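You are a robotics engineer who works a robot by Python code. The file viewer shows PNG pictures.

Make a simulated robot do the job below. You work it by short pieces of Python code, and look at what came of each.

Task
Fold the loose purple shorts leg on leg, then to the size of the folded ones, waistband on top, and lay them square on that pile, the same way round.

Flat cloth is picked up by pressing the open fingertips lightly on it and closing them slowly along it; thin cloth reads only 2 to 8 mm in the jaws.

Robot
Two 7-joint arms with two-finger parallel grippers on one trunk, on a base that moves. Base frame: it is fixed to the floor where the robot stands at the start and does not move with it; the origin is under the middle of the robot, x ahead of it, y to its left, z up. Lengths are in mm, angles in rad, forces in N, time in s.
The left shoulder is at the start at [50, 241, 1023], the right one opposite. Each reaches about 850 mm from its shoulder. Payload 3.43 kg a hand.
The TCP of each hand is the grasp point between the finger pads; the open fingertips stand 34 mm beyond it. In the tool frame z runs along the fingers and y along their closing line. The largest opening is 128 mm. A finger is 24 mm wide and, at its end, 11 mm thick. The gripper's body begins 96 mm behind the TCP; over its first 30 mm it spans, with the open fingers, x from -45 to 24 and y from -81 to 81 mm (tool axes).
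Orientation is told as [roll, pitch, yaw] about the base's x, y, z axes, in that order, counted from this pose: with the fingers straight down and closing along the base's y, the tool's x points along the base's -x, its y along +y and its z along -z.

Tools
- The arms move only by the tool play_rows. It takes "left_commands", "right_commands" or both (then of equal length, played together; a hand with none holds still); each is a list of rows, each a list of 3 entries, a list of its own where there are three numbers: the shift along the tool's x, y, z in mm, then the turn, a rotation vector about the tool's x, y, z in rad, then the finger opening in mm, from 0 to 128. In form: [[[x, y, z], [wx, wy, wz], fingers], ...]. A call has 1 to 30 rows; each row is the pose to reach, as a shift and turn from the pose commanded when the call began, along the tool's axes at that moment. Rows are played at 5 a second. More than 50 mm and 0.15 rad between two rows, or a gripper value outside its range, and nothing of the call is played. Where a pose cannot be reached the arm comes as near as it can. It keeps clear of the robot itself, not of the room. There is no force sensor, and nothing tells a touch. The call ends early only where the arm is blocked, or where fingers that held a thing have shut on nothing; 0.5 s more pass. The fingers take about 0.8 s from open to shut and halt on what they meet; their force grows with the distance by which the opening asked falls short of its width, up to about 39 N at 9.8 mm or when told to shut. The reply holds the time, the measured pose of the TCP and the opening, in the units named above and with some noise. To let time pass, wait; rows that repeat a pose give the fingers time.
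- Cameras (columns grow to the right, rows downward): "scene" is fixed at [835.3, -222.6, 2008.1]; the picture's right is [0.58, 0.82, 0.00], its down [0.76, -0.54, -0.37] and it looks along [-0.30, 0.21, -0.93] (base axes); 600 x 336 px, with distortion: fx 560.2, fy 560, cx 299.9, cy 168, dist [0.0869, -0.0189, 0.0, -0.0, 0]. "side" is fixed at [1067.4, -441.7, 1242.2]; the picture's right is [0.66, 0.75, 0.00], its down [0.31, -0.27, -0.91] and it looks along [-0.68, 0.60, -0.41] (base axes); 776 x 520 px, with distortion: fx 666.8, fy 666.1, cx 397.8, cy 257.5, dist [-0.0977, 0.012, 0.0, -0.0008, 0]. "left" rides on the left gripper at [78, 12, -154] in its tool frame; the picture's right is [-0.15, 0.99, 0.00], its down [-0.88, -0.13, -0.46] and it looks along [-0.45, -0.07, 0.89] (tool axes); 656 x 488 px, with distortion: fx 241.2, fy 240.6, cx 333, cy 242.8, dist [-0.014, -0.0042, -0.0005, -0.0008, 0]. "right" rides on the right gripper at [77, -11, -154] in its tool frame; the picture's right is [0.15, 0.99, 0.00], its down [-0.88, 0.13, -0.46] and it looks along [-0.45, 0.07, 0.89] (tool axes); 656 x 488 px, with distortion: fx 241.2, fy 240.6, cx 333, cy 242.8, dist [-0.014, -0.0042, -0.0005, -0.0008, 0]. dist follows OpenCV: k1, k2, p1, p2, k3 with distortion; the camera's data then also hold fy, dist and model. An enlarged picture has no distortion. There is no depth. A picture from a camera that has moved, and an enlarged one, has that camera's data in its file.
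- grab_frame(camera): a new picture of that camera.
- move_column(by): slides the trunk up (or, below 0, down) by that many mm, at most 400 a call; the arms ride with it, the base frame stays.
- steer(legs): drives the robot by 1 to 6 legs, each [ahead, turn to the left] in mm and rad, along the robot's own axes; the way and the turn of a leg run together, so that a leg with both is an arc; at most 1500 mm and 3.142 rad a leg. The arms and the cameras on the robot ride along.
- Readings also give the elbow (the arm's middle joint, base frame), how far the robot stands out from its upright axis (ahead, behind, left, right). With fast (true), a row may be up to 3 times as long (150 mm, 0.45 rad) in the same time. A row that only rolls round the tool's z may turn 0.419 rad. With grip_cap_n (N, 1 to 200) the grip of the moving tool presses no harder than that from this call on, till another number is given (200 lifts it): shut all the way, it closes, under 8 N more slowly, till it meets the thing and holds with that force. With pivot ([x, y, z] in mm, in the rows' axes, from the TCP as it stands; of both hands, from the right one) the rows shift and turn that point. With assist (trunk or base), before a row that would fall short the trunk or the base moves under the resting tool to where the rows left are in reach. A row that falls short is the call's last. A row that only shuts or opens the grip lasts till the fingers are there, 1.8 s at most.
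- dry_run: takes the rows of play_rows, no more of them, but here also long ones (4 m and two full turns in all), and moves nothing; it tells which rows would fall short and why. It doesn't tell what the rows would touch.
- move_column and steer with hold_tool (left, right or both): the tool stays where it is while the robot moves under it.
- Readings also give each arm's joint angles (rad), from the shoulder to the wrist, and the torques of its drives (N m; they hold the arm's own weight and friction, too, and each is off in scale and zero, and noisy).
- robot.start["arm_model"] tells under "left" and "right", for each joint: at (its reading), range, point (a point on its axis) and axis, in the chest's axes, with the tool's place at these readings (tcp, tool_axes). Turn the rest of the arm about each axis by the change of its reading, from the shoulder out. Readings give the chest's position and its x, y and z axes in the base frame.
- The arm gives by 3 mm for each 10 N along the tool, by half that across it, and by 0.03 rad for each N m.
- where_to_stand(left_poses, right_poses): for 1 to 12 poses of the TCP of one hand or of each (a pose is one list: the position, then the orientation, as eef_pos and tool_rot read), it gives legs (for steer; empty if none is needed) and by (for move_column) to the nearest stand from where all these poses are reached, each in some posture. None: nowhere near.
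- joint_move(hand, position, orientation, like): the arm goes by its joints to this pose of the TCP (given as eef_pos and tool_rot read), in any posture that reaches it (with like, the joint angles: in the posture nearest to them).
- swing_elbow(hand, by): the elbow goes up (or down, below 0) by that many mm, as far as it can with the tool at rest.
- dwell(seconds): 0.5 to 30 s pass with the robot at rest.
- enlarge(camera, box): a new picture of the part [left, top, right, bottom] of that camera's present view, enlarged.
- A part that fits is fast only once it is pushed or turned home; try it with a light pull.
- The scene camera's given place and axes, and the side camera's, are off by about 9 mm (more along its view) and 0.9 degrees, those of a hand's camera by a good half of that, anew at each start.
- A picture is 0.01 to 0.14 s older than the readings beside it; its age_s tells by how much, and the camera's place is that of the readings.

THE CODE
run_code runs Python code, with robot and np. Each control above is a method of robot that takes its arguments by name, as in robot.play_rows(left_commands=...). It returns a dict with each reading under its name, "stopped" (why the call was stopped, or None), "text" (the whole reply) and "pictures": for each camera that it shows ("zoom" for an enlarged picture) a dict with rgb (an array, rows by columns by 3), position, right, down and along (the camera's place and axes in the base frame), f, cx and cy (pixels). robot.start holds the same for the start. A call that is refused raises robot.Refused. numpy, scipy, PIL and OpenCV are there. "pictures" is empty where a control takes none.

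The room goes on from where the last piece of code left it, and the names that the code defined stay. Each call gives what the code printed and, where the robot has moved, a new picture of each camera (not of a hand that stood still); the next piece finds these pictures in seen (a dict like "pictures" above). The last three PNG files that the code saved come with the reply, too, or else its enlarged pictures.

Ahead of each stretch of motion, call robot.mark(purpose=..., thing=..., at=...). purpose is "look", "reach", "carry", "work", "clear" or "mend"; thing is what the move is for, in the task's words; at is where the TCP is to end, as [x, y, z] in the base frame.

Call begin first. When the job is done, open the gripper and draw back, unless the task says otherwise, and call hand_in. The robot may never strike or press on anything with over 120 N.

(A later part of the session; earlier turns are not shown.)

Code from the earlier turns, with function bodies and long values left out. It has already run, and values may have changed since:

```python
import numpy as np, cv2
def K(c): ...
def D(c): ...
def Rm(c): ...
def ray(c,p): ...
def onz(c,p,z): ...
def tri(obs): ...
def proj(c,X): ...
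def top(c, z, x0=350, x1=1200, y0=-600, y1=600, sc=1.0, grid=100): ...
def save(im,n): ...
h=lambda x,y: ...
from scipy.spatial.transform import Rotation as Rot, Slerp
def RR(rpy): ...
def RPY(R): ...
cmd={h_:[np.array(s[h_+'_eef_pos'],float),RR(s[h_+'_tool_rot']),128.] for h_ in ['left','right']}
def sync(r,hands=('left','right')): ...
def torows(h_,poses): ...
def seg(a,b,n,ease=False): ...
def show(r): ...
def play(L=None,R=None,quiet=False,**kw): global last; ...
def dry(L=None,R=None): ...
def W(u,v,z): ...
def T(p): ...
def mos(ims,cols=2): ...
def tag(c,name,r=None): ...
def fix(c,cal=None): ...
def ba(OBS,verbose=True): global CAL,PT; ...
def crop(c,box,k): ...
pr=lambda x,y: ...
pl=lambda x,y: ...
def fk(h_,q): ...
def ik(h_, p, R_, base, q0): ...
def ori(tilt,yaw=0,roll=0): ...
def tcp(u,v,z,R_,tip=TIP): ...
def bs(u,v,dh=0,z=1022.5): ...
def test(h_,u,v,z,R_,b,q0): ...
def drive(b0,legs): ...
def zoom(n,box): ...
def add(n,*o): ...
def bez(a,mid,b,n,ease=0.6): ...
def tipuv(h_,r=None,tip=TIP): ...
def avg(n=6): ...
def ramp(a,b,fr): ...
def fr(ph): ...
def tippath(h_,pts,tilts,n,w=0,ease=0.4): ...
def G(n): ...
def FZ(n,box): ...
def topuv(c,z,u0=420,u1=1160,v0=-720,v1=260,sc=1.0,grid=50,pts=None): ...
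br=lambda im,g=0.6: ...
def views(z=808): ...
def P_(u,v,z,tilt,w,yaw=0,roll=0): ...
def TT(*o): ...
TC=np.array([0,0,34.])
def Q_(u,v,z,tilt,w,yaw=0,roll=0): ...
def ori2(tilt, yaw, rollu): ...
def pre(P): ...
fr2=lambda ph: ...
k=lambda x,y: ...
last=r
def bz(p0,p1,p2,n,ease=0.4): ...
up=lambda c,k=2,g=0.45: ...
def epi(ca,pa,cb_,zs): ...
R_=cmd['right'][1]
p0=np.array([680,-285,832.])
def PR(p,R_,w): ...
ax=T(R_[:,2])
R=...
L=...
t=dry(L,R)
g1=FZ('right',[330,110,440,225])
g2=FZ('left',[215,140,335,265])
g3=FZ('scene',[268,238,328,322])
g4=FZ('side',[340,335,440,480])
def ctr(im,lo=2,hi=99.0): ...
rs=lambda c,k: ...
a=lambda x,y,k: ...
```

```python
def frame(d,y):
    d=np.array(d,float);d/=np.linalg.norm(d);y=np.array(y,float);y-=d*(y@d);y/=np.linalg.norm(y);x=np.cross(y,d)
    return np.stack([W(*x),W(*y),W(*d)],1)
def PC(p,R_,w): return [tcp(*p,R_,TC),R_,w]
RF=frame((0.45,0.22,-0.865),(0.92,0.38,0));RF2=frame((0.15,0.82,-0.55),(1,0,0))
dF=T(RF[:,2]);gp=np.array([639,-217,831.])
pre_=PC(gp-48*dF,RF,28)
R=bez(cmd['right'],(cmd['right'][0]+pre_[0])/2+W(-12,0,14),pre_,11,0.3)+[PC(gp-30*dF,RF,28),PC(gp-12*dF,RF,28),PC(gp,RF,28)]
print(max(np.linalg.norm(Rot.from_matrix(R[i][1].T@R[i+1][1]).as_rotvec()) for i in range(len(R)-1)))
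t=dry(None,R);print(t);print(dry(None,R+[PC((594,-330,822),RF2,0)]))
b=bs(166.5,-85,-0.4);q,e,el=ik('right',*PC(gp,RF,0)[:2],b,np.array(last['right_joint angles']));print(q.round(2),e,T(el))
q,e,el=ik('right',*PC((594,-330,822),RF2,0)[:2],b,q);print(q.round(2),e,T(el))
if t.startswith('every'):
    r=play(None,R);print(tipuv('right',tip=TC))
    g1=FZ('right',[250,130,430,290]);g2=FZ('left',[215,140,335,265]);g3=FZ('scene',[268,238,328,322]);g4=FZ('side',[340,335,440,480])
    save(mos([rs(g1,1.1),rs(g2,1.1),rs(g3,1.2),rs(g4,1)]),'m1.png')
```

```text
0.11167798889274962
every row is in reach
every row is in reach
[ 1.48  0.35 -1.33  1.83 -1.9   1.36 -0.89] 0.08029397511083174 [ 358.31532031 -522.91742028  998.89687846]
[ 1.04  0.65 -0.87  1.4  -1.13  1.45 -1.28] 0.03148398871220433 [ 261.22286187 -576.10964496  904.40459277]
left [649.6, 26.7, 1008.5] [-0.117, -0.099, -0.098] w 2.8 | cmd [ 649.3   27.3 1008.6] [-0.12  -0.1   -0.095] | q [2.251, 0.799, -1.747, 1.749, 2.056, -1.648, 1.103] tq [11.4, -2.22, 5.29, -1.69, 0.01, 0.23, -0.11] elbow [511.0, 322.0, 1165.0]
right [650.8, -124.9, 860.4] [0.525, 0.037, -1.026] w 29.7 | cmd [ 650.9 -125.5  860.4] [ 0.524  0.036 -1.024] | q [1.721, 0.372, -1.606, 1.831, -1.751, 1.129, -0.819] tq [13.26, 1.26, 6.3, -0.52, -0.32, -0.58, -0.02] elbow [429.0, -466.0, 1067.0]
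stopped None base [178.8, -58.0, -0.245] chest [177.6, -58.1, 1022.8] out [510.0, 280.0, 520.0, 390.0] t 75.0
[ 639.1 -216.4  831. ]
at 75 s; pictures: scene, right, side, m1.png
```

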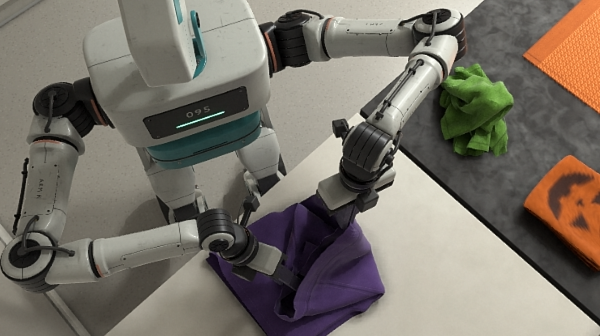

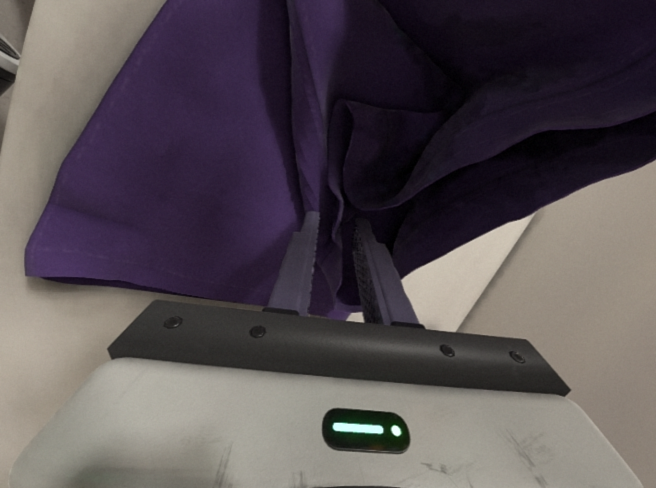

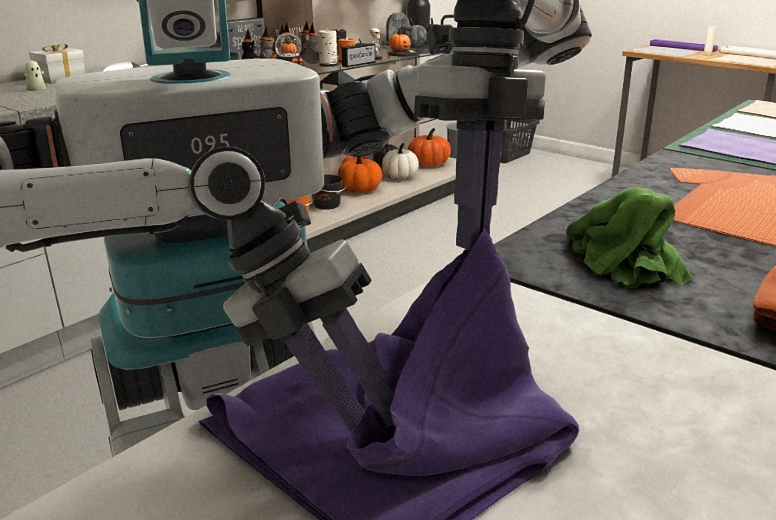

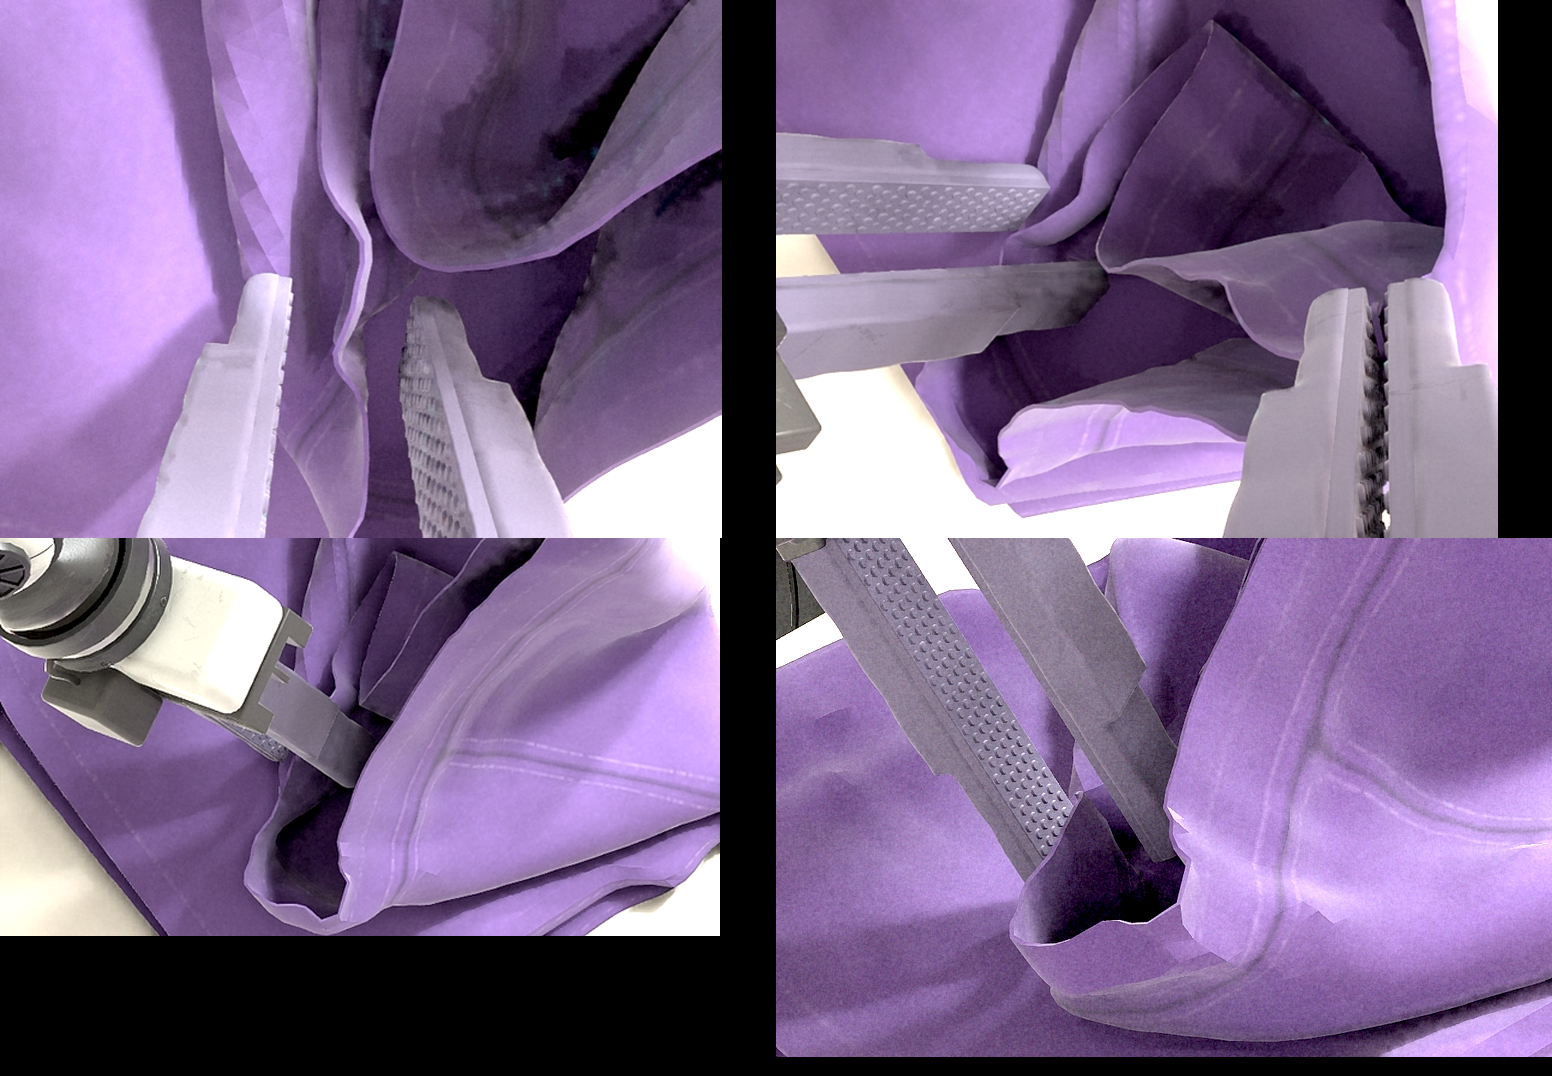

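```python
r=play(None,[PC(gp,RF,20),PC(gp,RF,12),PC(gp,RF,0),PC(gp,RF,0)],quiet=True);print('width',r['right_width'])
sl=Slerp([0,1],Rot.from_matrix([RF,RF2]))
if r['right_width']>0.4:
    R=[PC(p,sl(t).as_matrix(),0) for t,p in bz(gp,(612,-255,885),(594,-322,835),10)]
    L=[Q_(*p,0.1,0,-0.25,-0.12) for t,p in bz((648,-78,975),(648,-55,970),(648,-30,962),10)]
    t=dry(L,R);print(t)
    if t.startswith('every'):
        robot.mark(purpose='work',thing='lay the upper half of the waistband of the purple shorts over the legs',at=R[-1][0].round().tolist())
        r=play(L,R);print(tipuv('left',tip=TC),tipuv('right',tip=TC))
        c1=FZ('scene',[205,185,395,336]);c2=FZ('side',[190,220,610,520]);c3=FZ('right',[160,0,560,270]);c4=FZ('left',[110,50,440,310])
        save(mos([br(cv2.resize(c1['rgb'],None,fx=1.29,fy=1.29)),br(c2['rgb']),br(c3['rgb'],0.5),br(c4['rgb'],0.5)]),'m1.png')
```

```text
width 2.5
every row is in reach
left [641.3, 72.9, 994.9] [-0.12, -0.1, -0.101] w 2.8 | cmd [641.9  74.8 995.6] [-0.12  -0.1   -0.095] | q [2.25, 0.956, -1.745, 1.852, 2.026, -1.677, 1.058] tq [10.96, -1.82, 5.18, -2.25, -0.51, -0.88, -0.08] elbow [493.0, 361.0, 1142.0]
right [635.4, -252.0, 855.1] [0.162, 0.986, -1.401] w 3.4 | cmd [ 635.9 -254.8  853.7] [ 0.151  0.98  -1.416] | q [1.302, 0.74, -1.276, 1.429, -0.855, 1.26, -1.363] tq [13.17, 4.23, 5.21, -0.84, -0.13, 0.08, 0.06] elbow [348.0, -550.0, 964.0]
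stopped None base [178.8, -58.0, -0.245] chest [177.6, -58.1, 1022.8] out [580.0, 280.0, 550.0, 500.0] t 83.4
[647.1 -31.8 961.3] [ 593.9 -319.   836.6]
at 84 s; pictures: scene, right, left, side, m1.png
```

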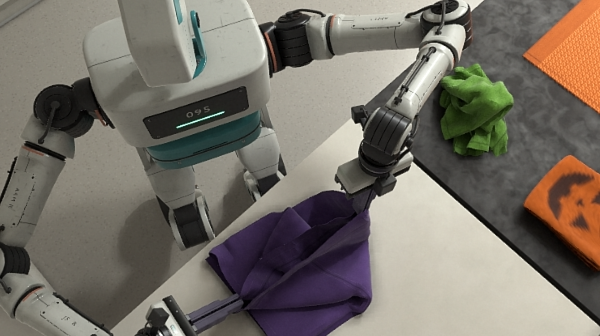

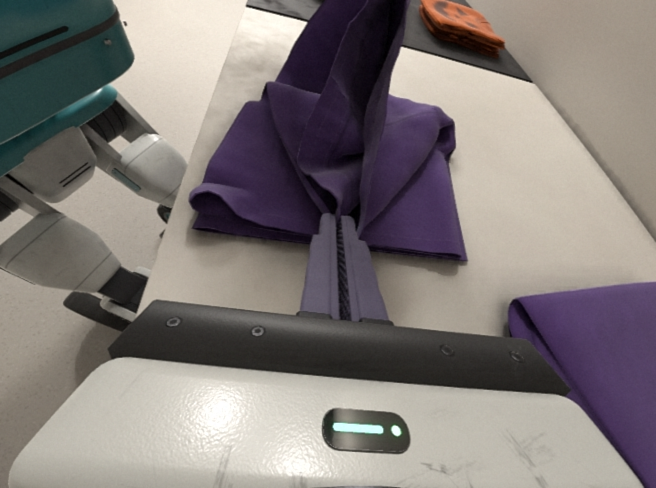

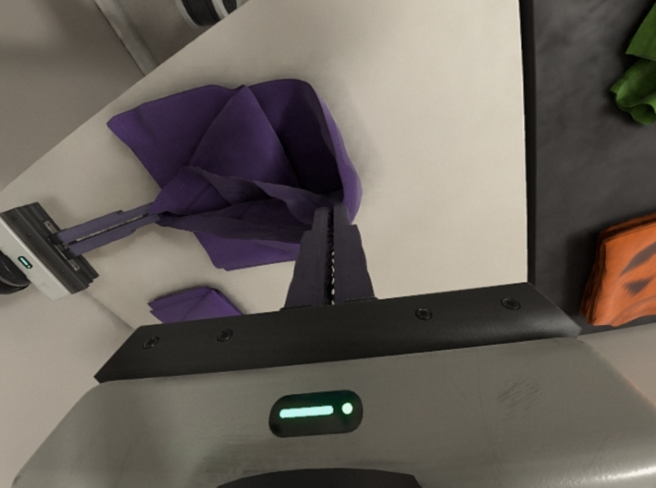

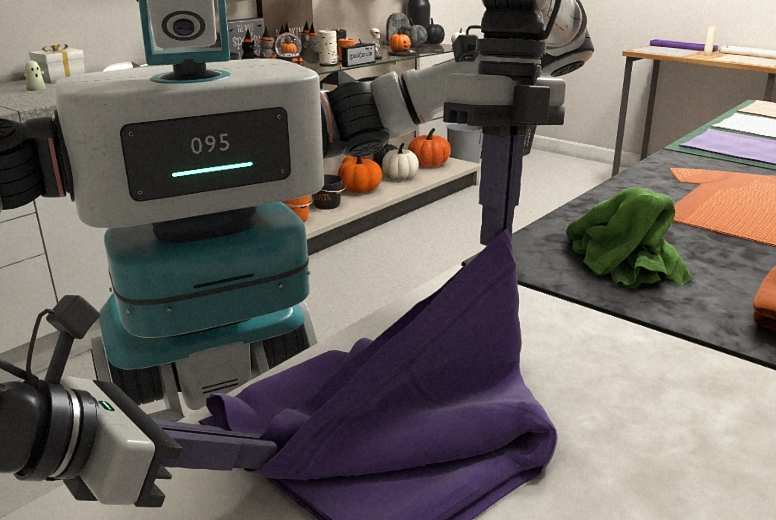

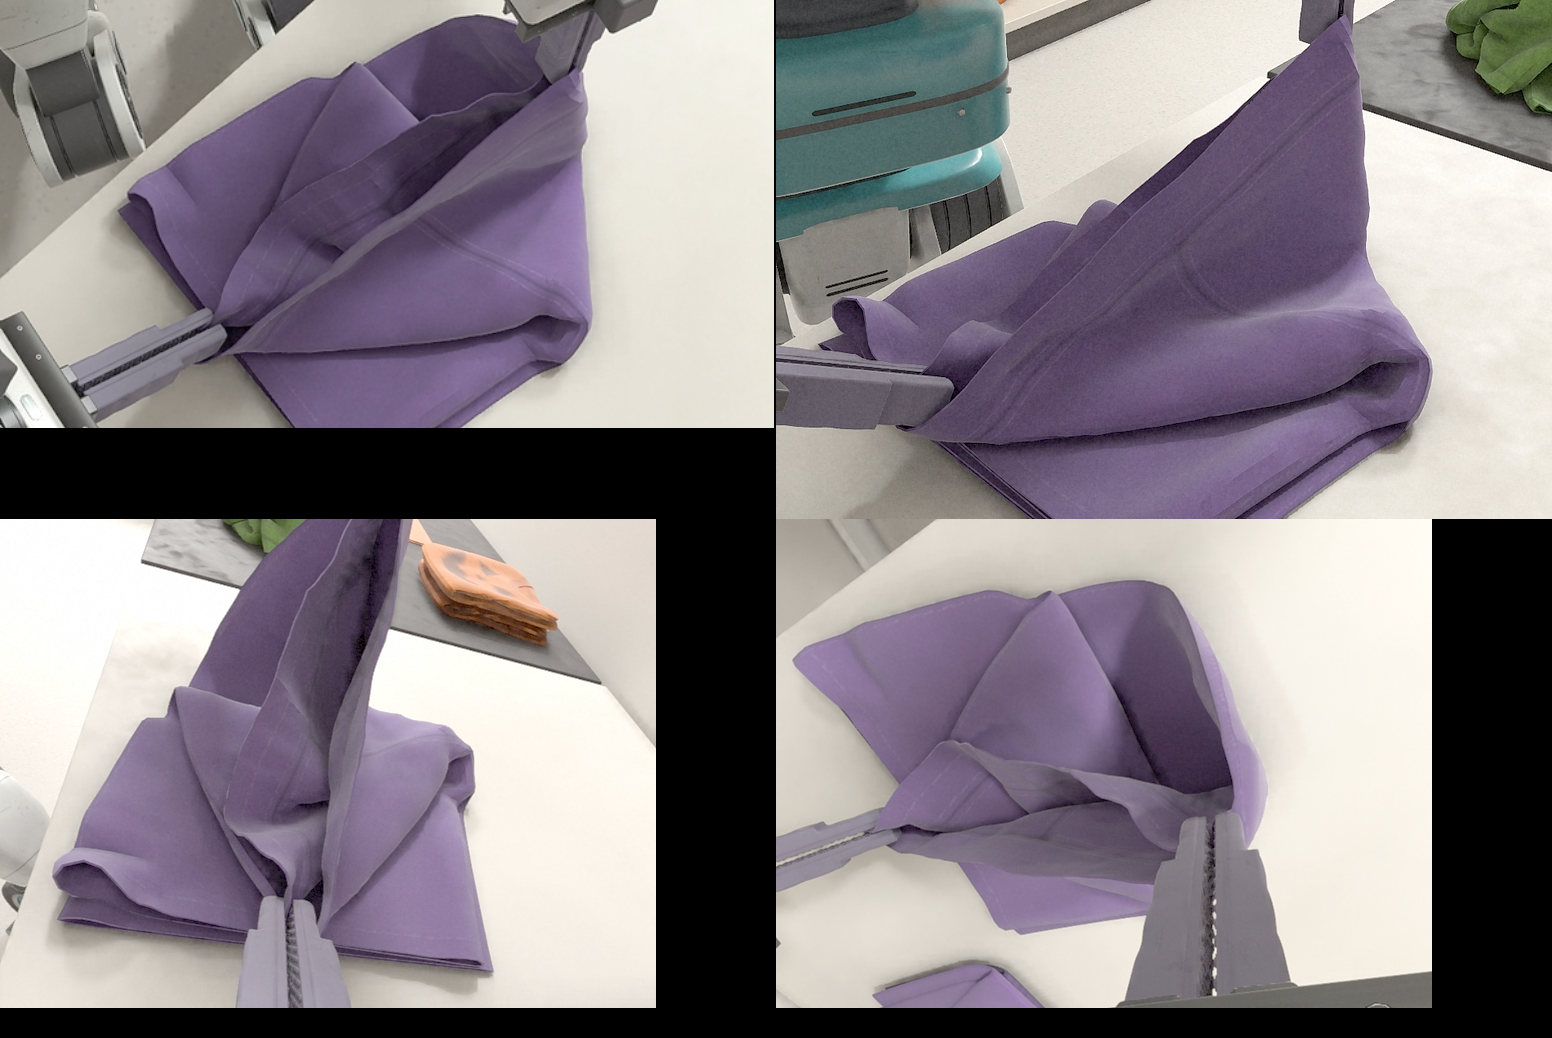

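```python
d2_=T(RF2[:,2]);p1=np.array([594,-326,824.])
RF3=frame((0.25,0.62,-0.74),(1,-0.1,0));sl=Slerp([0,1],Rot.from_matrix([RF2,RF3]))
R=[PC((594,-323,831),RF2,0),PC(p1,RF2,0),PC(p1,RF2,12),PC(p1,RF2,20),PC(p1,RF2,22),PC(p1-14*d2_,RF2,22),PC(p1-34*d2_+[0,0,4],RF2,24),PC(p1-44*d2_+[2,4,22],sl(.3).as_matrix(),34),PC((598,-345,900),sl(.6).as_matrix(),50),PC((602,-315,925),sl(.85).as_matrix(),64),PC((605,-290,935),RF3,72)]
Lp=[(647,-45,960),(647,-62,955)]+[(647,-65,954)]*9
L=[Q_(*p,0.1,0,-0.25,-0.12) for p in Lp]
t=dry(L,R);print(t)
if t.startswith('every'):
    r=play(L,R);print(tipuv('left',tip=TC),tipuv('right',tip=TC))
    c1=FZ('scene',[235,200,385,336]);c2=FZ('side',[230,230,580,510]);c3=FZ('right',[180,0,520,260]);c4=FZ('left',[130,70,400,300])
    save(mos([br(cv2.resize(c1['rgb'],None,fx=1.29,fy=1.29)),br(c2['rgb']),br(c3['rgb'],0.5),br(c4['rgb'],0.5)]),'m1.png')
```

```text
every row is in reach
left [646.0, 39.9, 987.9] [-0.117, -0.098, -0.098] w 2.8 | cmd [646.3  40.  987.6] [-0.12  -0.1   -0.095] | q [2.243, 0.859, -1.777, 1.82, 2.033, -1.616, 1.103] tq [11.53, -2.41, 5.45, -1.5, -0.01, 0.26, -0.09] elbow [506.0, 337.0, 1154.0]
right [637.4, -215.6, 960.5] [0.185, 0.712, -1.522] w 71.7 | cmd [ 637.4 -215.3  960.2] [ 0.189  0.714 -1.515] | q [1.677, 0.679, -1.36, 1.6, -1.04, 1.251, -0.862] tq [13.27, 0.32, 6.67, -0.82, 0.68, -0.84, -0.04] elbow [368.0, -539.0, 1053.0]
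stopped None base [178.8, -58.0, -0.245] chest [177.7, -58.3, 1021.8] out [550.0, 280.0, 530.0, 490.0] t 86.4
[646.6 -65.  954.3] [ 605.  -290.4  935.2]
at 87 s; pictures: scene, right, left, side, m1.png
```

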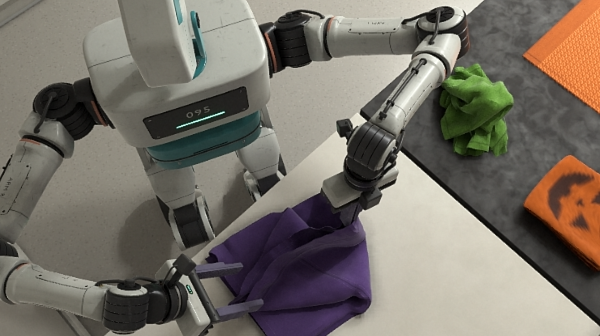

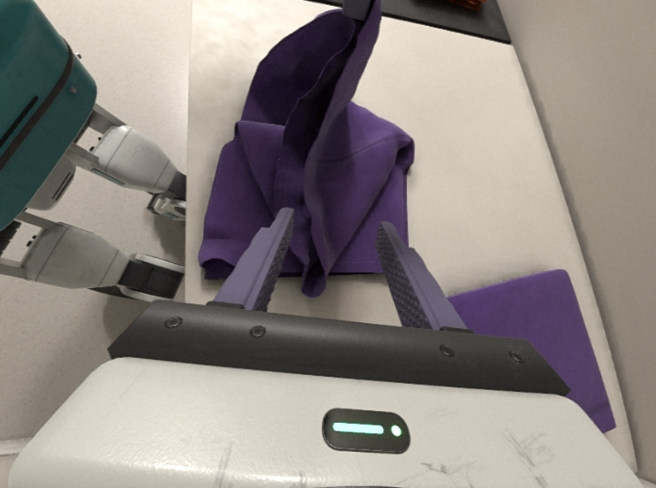

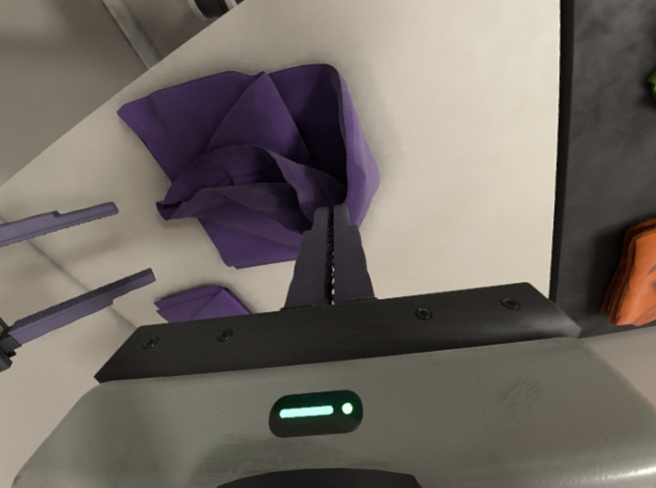

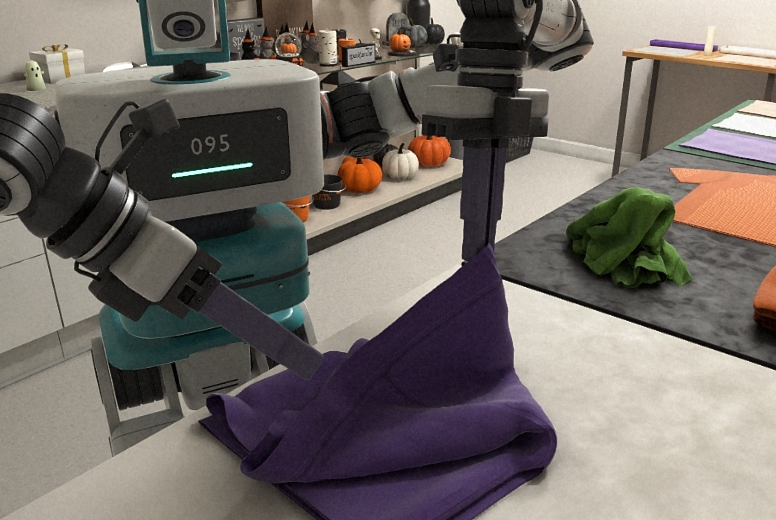

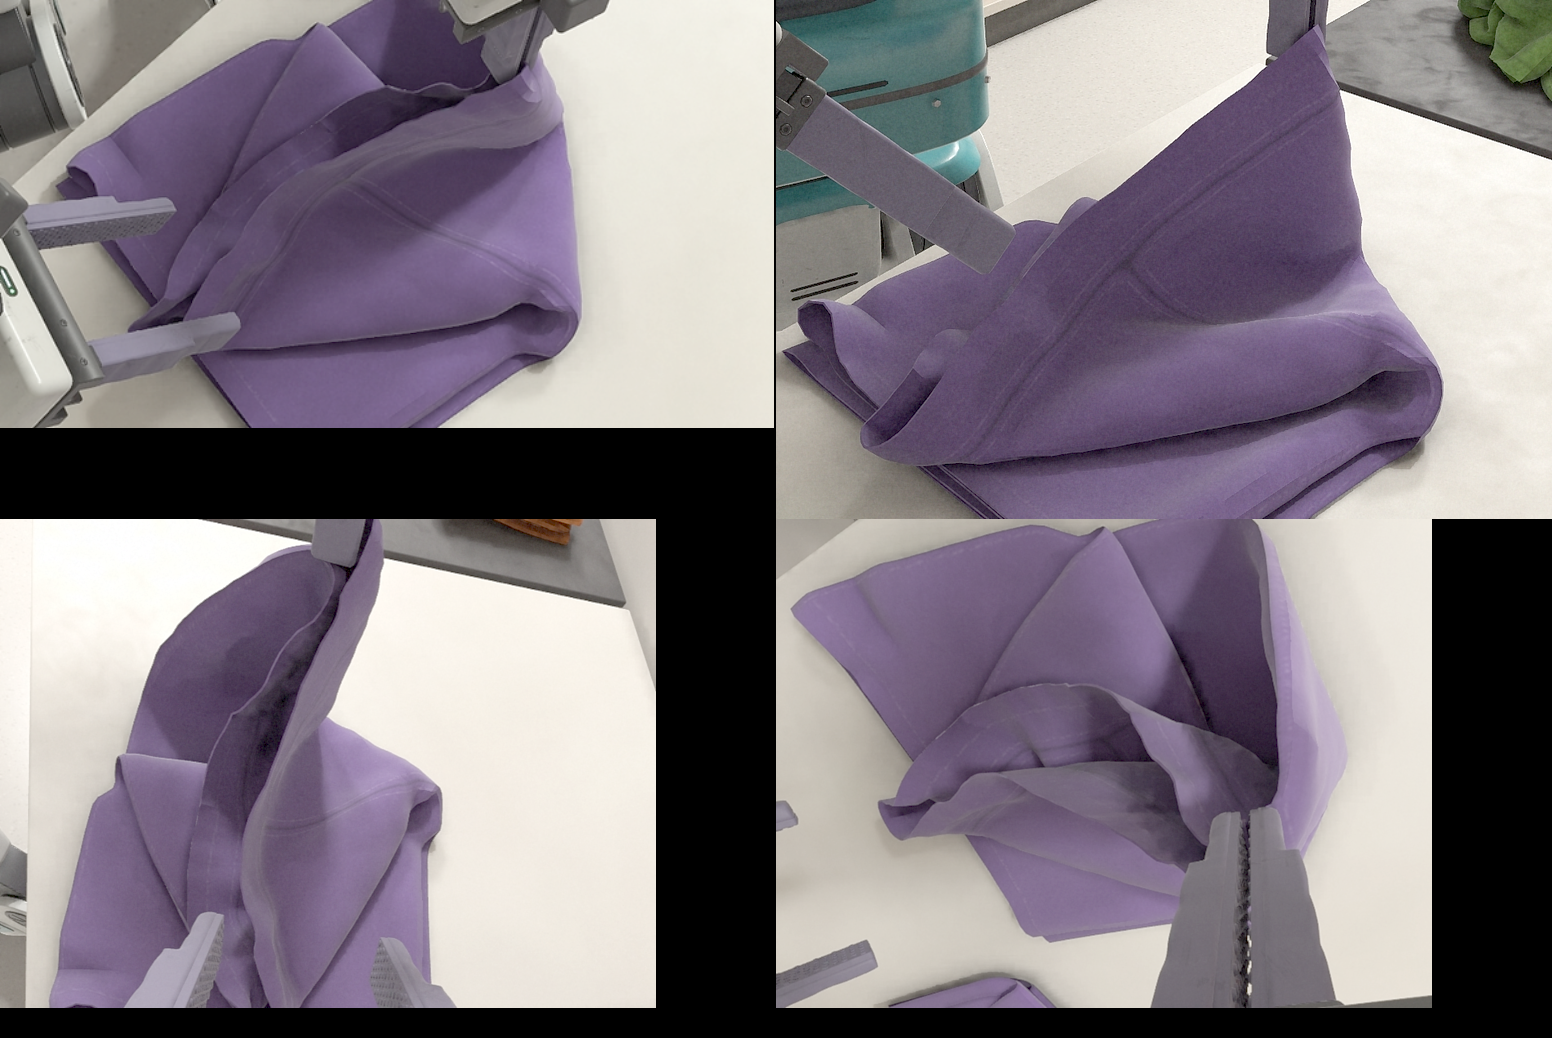

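```python
g1=FZ('right',[255,20,385,230]);g2=FZ('left',[155,130,345,245]);g3=FZ('scene',[235,215,365,325]);g4=FZ('side',[235,270,515,490])
save(mos([rs(g1,1.5),rs(g4,1.2)]),'z1.png');save(rs(g2,2),'z2.png');save(rs(g3,2.5),'z3.png')
print(rs(g1,1.5).shape)
```

```text
(734, 984, 3)
at 87 s; pictures: z1.png, z2.png, z3.png
```

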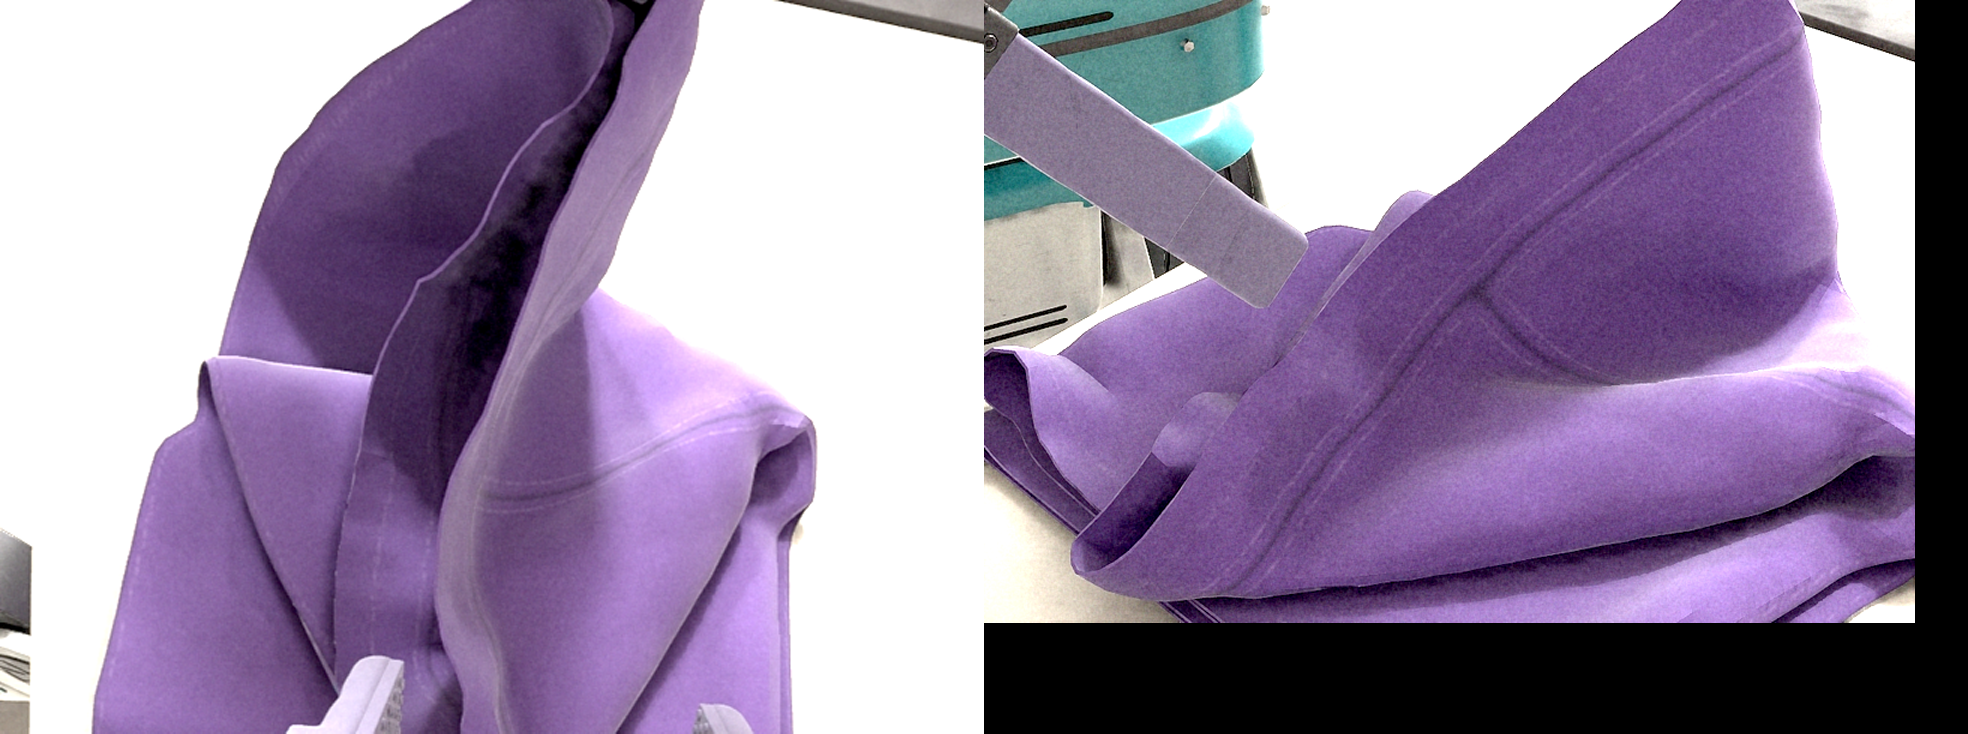

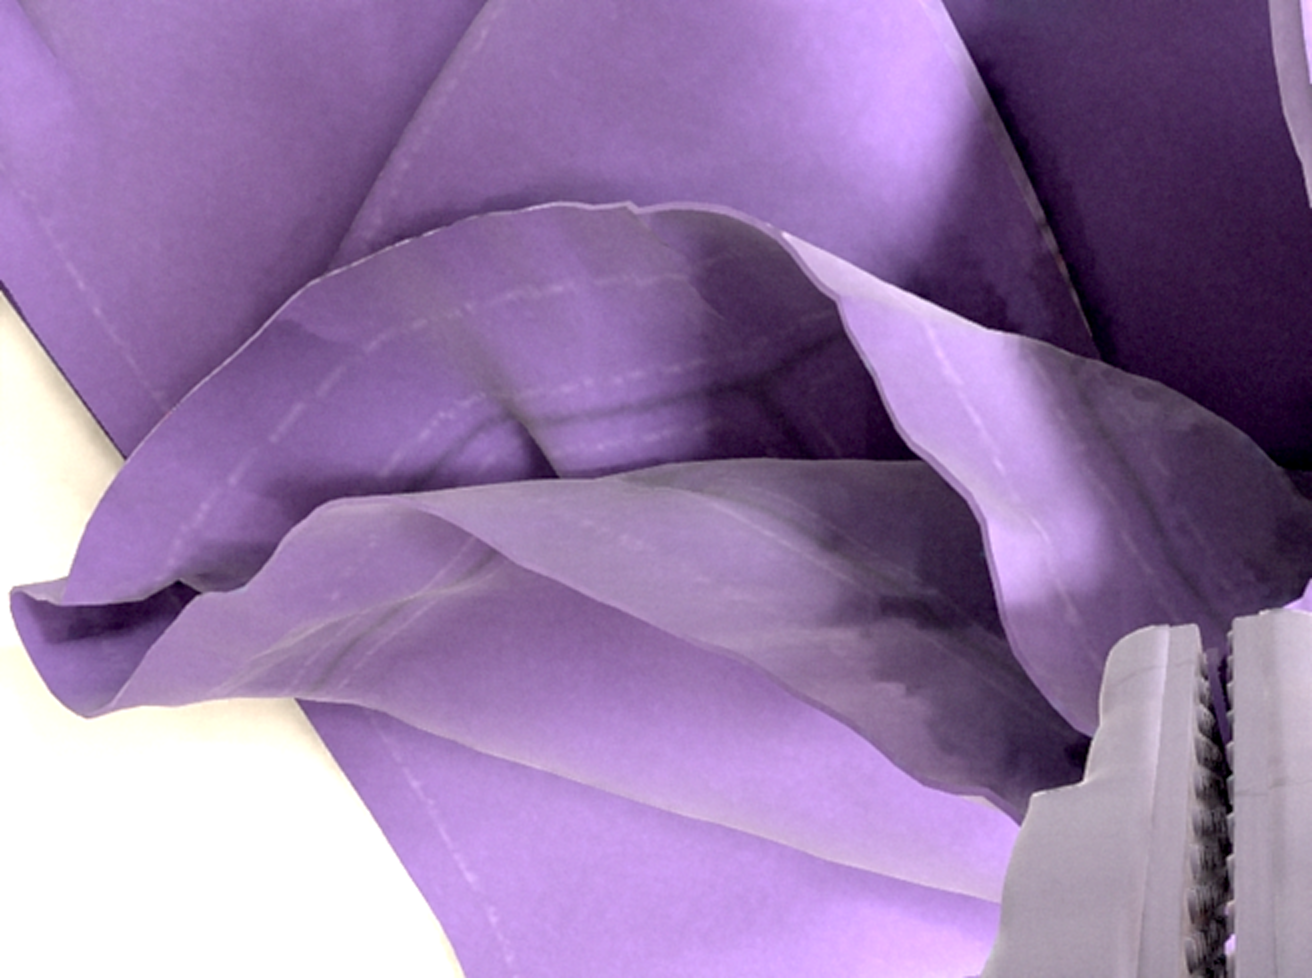

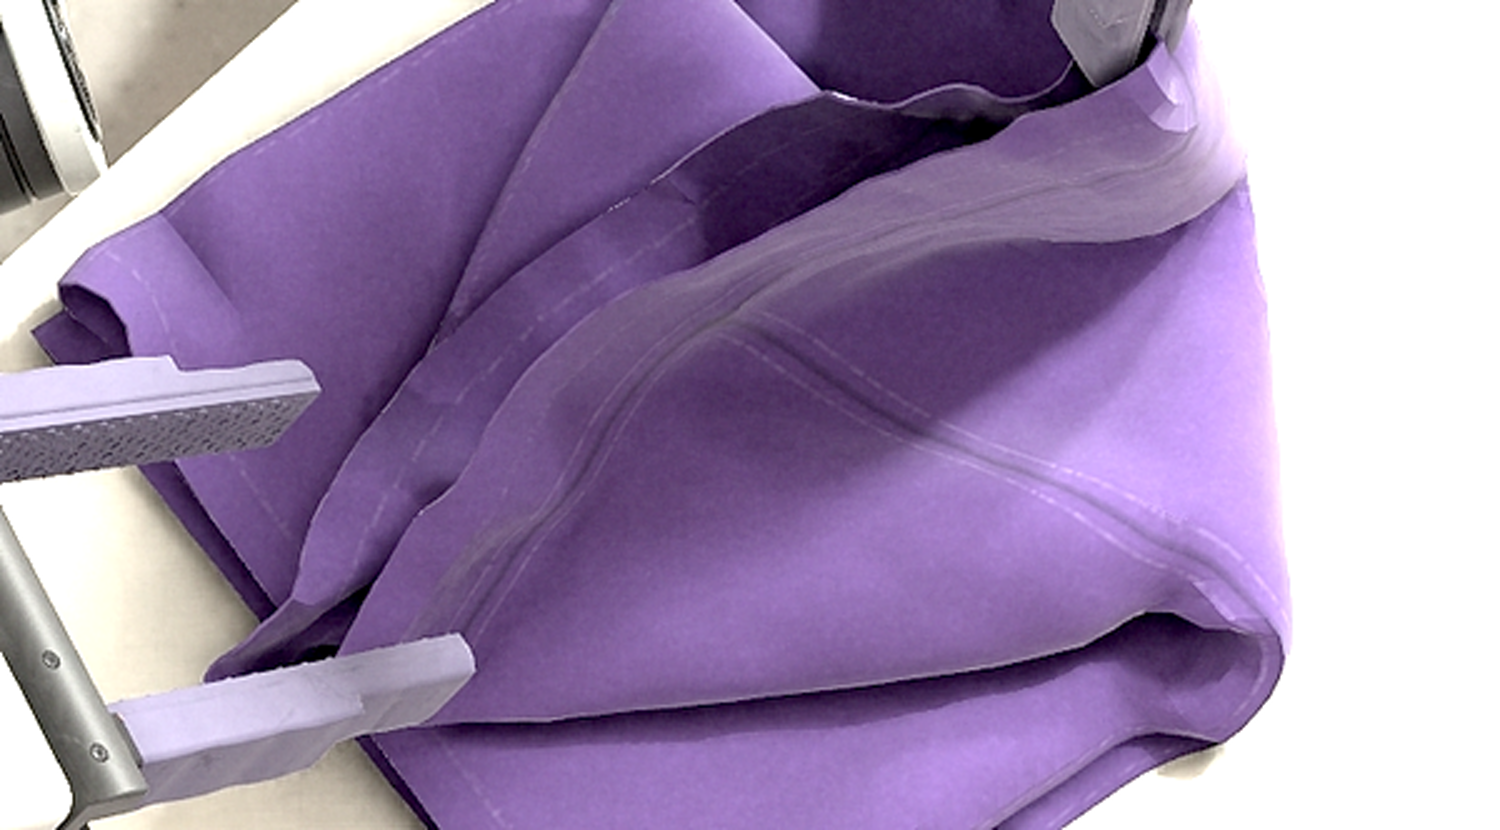

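```python
print('front C edge',TT((g1,a(358,456,1.5)),(g2,a(632,205,2)),(g3,a(655,180,2.5))))
print('back junction',TT((g1,a(482,497,1.5)),(g4,a(1475-984,293,1.2)),(g3,a(722,318,2.5))))
def curve_hit(ca,pa,cb_,poly,zs=np.arange(805,960,1.)):
    P=np.array([onz(ca,pa,z) for z in zs]);uv=proj(cb_,P);poly=np.array(poly,float)
    pp=np.concatenate([np.linspace(poly[i],poly[i+1],30) for i in range(len(poly)-1)])
    d=np.linalg.norm(uv[:,None]-pp[None],axis=2).min(1);i=d.argmin();return T(P[i]).round(0),round(d[i],1)
be=[a(*p,2.5) for p in [(350,640),(380,560),(420,510),(455,485),(490,410),(540,350),(620,295),(720,255),(800,215),(870,175),(950,150),(1030,112),(1150,65)]]
for p in [(1330,300),(1370,262),(1410,225),(1470,180),(1530,130)]: print('back edge',curve_hit(g4,a(p[0]-984,p[1],1.2),g3,be))
fe=[a(*p,2.5) for p in [(300,595),(320,490),(370,420),(440,340),(520,270),(600,215),(655,180),(720,135),(820,93),(890,103),(950,85),(1030,98)]]
for p in [(300,290),(430,232),(540,205),(740,212),(800,245)]: print('front edge',curve_hit(g2,a(*p,2),g3,fe))
print('front junction',[T(onz(g2,a(755,388,2),z)).round(0) for z in (825,835,845,855)])
print('Fc',TT((g3,a(293,600,2.5)),(g2,a(68,580,2))),'tipmost',TT((g3,a(205,675,2.5)),(g2,a(12,592,2))))
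print('kink',TT((g3,a(1288,640,2.5)),(g1,a(812,425,1.5))))
print('F near fold',TT((c1,a(320,25,1.29)),(c4,(1104-776,528-519))))
```

```text
front C edge (array([ 570.3, -154.8,  843.6]), [3.3, 1.6, 2.2])
back junction (array([ 613.4, -174.7,  854.9]), [4.2, 2.4, 4.6])
back edge (array([ 586., -225.,  866.]), np.float64(0.5))
back edge (array([ 588., -206.,  873.]), np.float64(0.3))
back edge (array([ 592., -189.,  882.]), np.float64(0.1))
back edge (array([ 604., -169.,  896.]), np.float64(0.4))
back edge (array([ 614., -148.,  911.]), np.float64(0.8))
front edge (array([ 557., -234.,  826.]), np.float64(0.3))
front edge (array([ 558., -200.,  830.]), np.float64(0.4))
front edge (array([ 563., -175.,  834.]), np.float64(0.3))
front edge (array([ 577., -130.,  858.]), np.float64(0.5))
front edge (array([ 584., -118.,  871.]), np.float64(0.3))
front junction [array([ 607., -160.,  825.]), array([ 606., -155.,  835.]), array([ 604., -150.,  845.]), array([ 603., -145.,  855.])]
Fc (array([ 585. , -306.2,  846.2]), [0.8, 0.8]) tipmost (array([ 582.4, -336. ,  832. ]), [0.4, 0.4])
kink (array([ 780.3, -119.3,  833.4]), [3.2, 3.2])
F near fold (array([ 513.4, -101.1,  818.8]), [1.2, 1.2])
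at 87 s; pictures: none, as the robot has not moved
```

```python
RC=frame((0.82,0.06,-0.57),(0.5,-0.56,0.66));dC=T(RC[:,2]);nC=T(RC[:,1])
gc=np.array([609,-164,848.])+2*nC-2*dC
RC2=frame((0.35,0.72,-0.6),(1,-0.3,0.1))
pre_=PC(gc-62*dC,RC,74)
R=bez(cmd['right'],(cmd['right'][0]+pre_[0])/2+W(-22,0,12),pre_,9,0.3)+[PC(gc-42*dC,RC,74),PC(gc-22*dC,RC,74),PC(gc-8*dC,RC,74),PC(gc,RC,74)]
print(max(np.linalg.norm(Rot.from_matrix(R[i][1].T@R[i+1][1]).as_rotvec()) for i in range(len(R)-1)))
t=dry(None,R);print(t);print(dry([Q_(612,-305,828,0.1,0,0,0.1)]*(len(R)+1),R+[PC((778,-315,830),RC2,0)]))
if t.startswith('every'):
    robot.mark(purpose='reach',thing='middle of the waistband of the purple shorts',at=R[-1][0].round().tolist())
    r=play(None,R);print(tipuv('right',tip=TC))
    g1=FZ('right',[220,110,460,290]);g2=FZ('left',[155,130,345,245]);g3=FZ('scene',[235,215,365,325]);g4=FZ('side',[265,300,465,450])
    save(mos([rs(g1,1.1),rs(g2,1.1),rs(g3,1.2),rs(g4,1)]),'m1.png')
```

```text
0.10779113867292316
every row is in reach
left hand would fall short: row 1, 2 (row 1: the arm would meet the other arm; short by 15.0 mm and 0.017 rad; the last pose is in reach with the trunk moved by -150.0 mm; with assist the robot looks for a place from which the rows are in reach)
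right hand would fall short: row 2, 14 (row 2: the arm would meet the other arm; short by 10.0 mm and 0.052 rad; another posture of the arm reaches the last pose; with assist the robot looks for a place from which the rows are in reach)
left [646.2, 40.0, 987.6] [-0.117, -0.1, -0.098] w 2.8 | cmd [646.3  40.  987.6] [-0.12  -0.1   -0.095] | q [2.241, 0.86, -1.777, 1.822, 2.03, -1.613, 1.103] tq [11.14, -2.7, 5.35, -1.61, 0.01, 0.21, -0.1] elbow [506.0, 337.0, 1155.0]
right [599.6, -75.7, 869.4] [0.859, 0.51, -1.74] w 74.8 | cmd [599.4 -75.7 869.8] [ 0.859  0.511 -1.742] | q [1.778, 0.159, -1.787, 2.225, -2.499, 1.412, 0.853] tq [10.72, 1.36, 5.53, -0.64, -0.96, 0.15, 0.0] elbow [455.0, -407.0, 1082.0]
stopped None base [178.8, -58.0, -0.245] chest [177.6, -58.2, 1023.1] out [470.0, 280.0, 530.0, 340.0] t 89.6
[ 608.6 -165.3  850. ]
at 90 s; pictures: scene, right, side, m1.png
```

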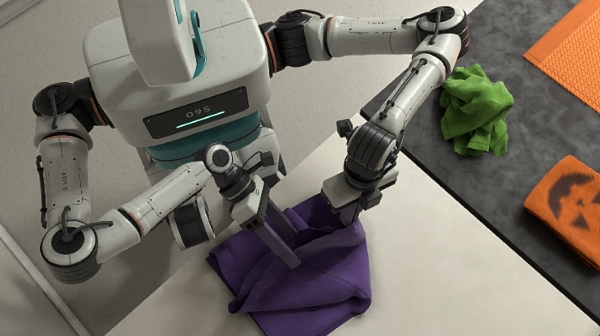

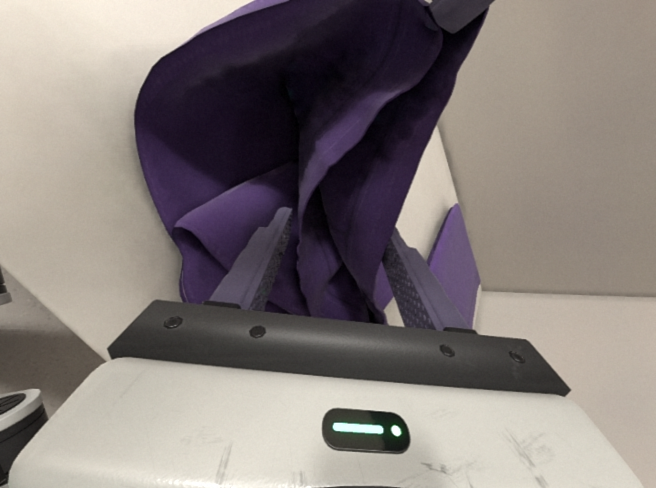

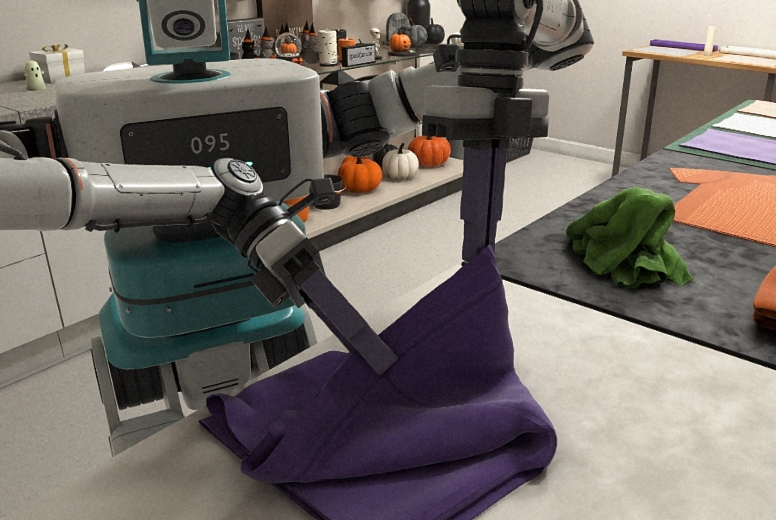

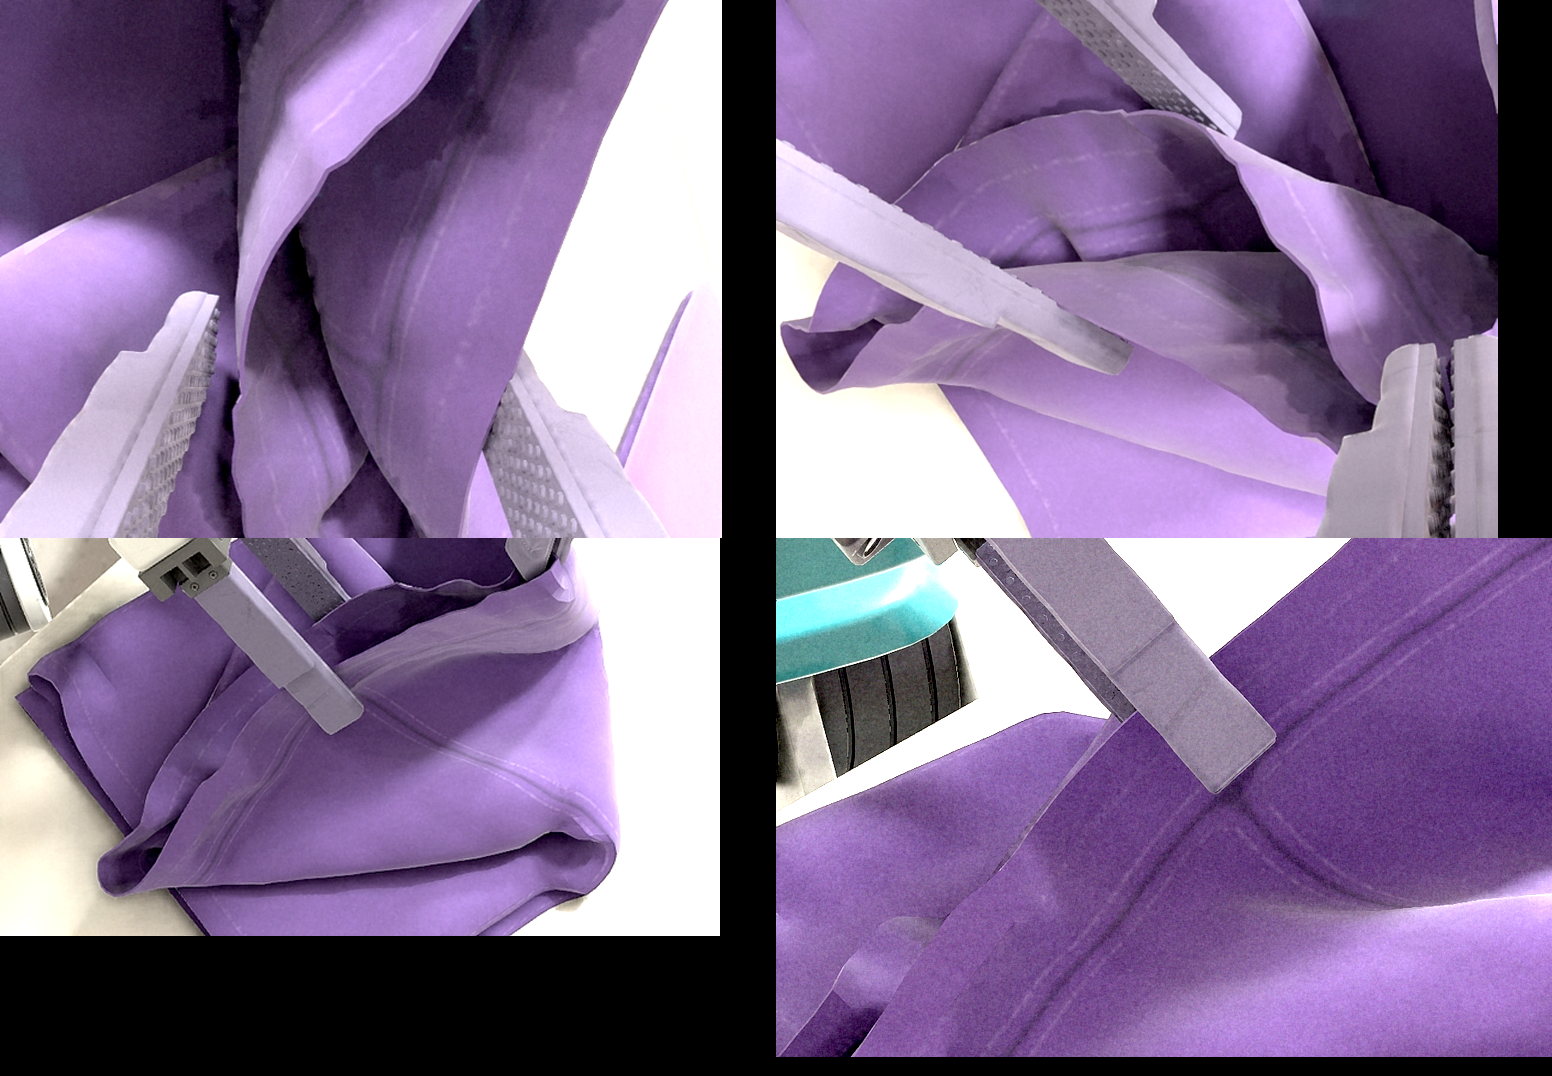

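```python
r=play(None,[PC(gc,RC,w) for w in (58,42,26,12,0,0)],quiet=True);print('width',r['right_width'])
sl=Slerp([0,1],Rot.from_matrix([RC,RC2]))
R=[PC(p,sl(t).as_matrix(),0) for t,p in bz(gc,(680,-255,925),(776,-310,842),14)]
Lp=bz((647,-65,954),(660,-115,965),(676,-208,922),14)
L=[Q_(*p,0.1,0,-0.25,-0.12) for t,p in Lp]
print([round(np.linalg.norm(T(a_[0]+a_[1]@TC)-T(b_[0]+b_[1]@TC))) for a_,b_ in zip(L,R)])
t=dry(L,R);print(t)
if t.startswith('every') and r['right_width']>0.5:
    robot.mark(purpose='work',thing='fold the waistband of the purple shorts over onto the legs',at=R[-1][0].round().tolist())
    r=play(L,R);print(tipuv('left',tip=TC),tipuv('right',tip=TC))
    c1=FZ('scene',[205,185,395,336]);c2=FZ('side',[190,260,590,520]);c3=FZ('right',[130,0,530,290]);c4=FZ('left',[130,30,460,310])
    save(mos([br(cv2.resize(c1['rgb'],None,fx=1.29,fy=1.29)),br(c2['rgb']),br(c3['rgb'],0.5),br(c4['rgb'],0.5)]),'m1.png')
```

```text
width 3.9
[146, 144, 141, 140, 139, 139, 140, 141, 144, 147, 151, 155, 160, 164]
every row is in reach
left [697.1, -97.6, 955.1] [-0.12, -0.105, -0.096] w 2.8 | cmd [697.  -96.8 955.6] [-0.12  -0.1   -0.095] | q [2.084, 0.426, -1.791, 1.45, 1.986, -1.478, 1.129] tq [15.21, 0.64, 5.6, -1.03, 0.19, -0.06, -0.1] elbow [559.0, 209.0, 1161.0]
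right [806.1, -212.1, 862.4] [0.232, 0.908, -1.579] w 3.9 | cmd [ 806.6 -212.5  862.4] [ 0.226  0.908 -1.584] | q [1.484, 0.227, -1.398, 0.663, -0.881, 1.208, -1.422] tq [17.74, 1.27, 4.44, 0.11, 0.68, -0.76, 0.0] elbow [452.0, -428.0, 999.0]
stopped None base [178.8, -58.0, -0.243] chest [177.6, -58.1, 1022.3] out [710.0, 280.0, 420.0, 360.0] t 101.8
[ 676.1 -208.9  921.5] [ 775.6 -309.5  842. ]
at 102 s; pictures: scene, right, left, side, m1.png
```

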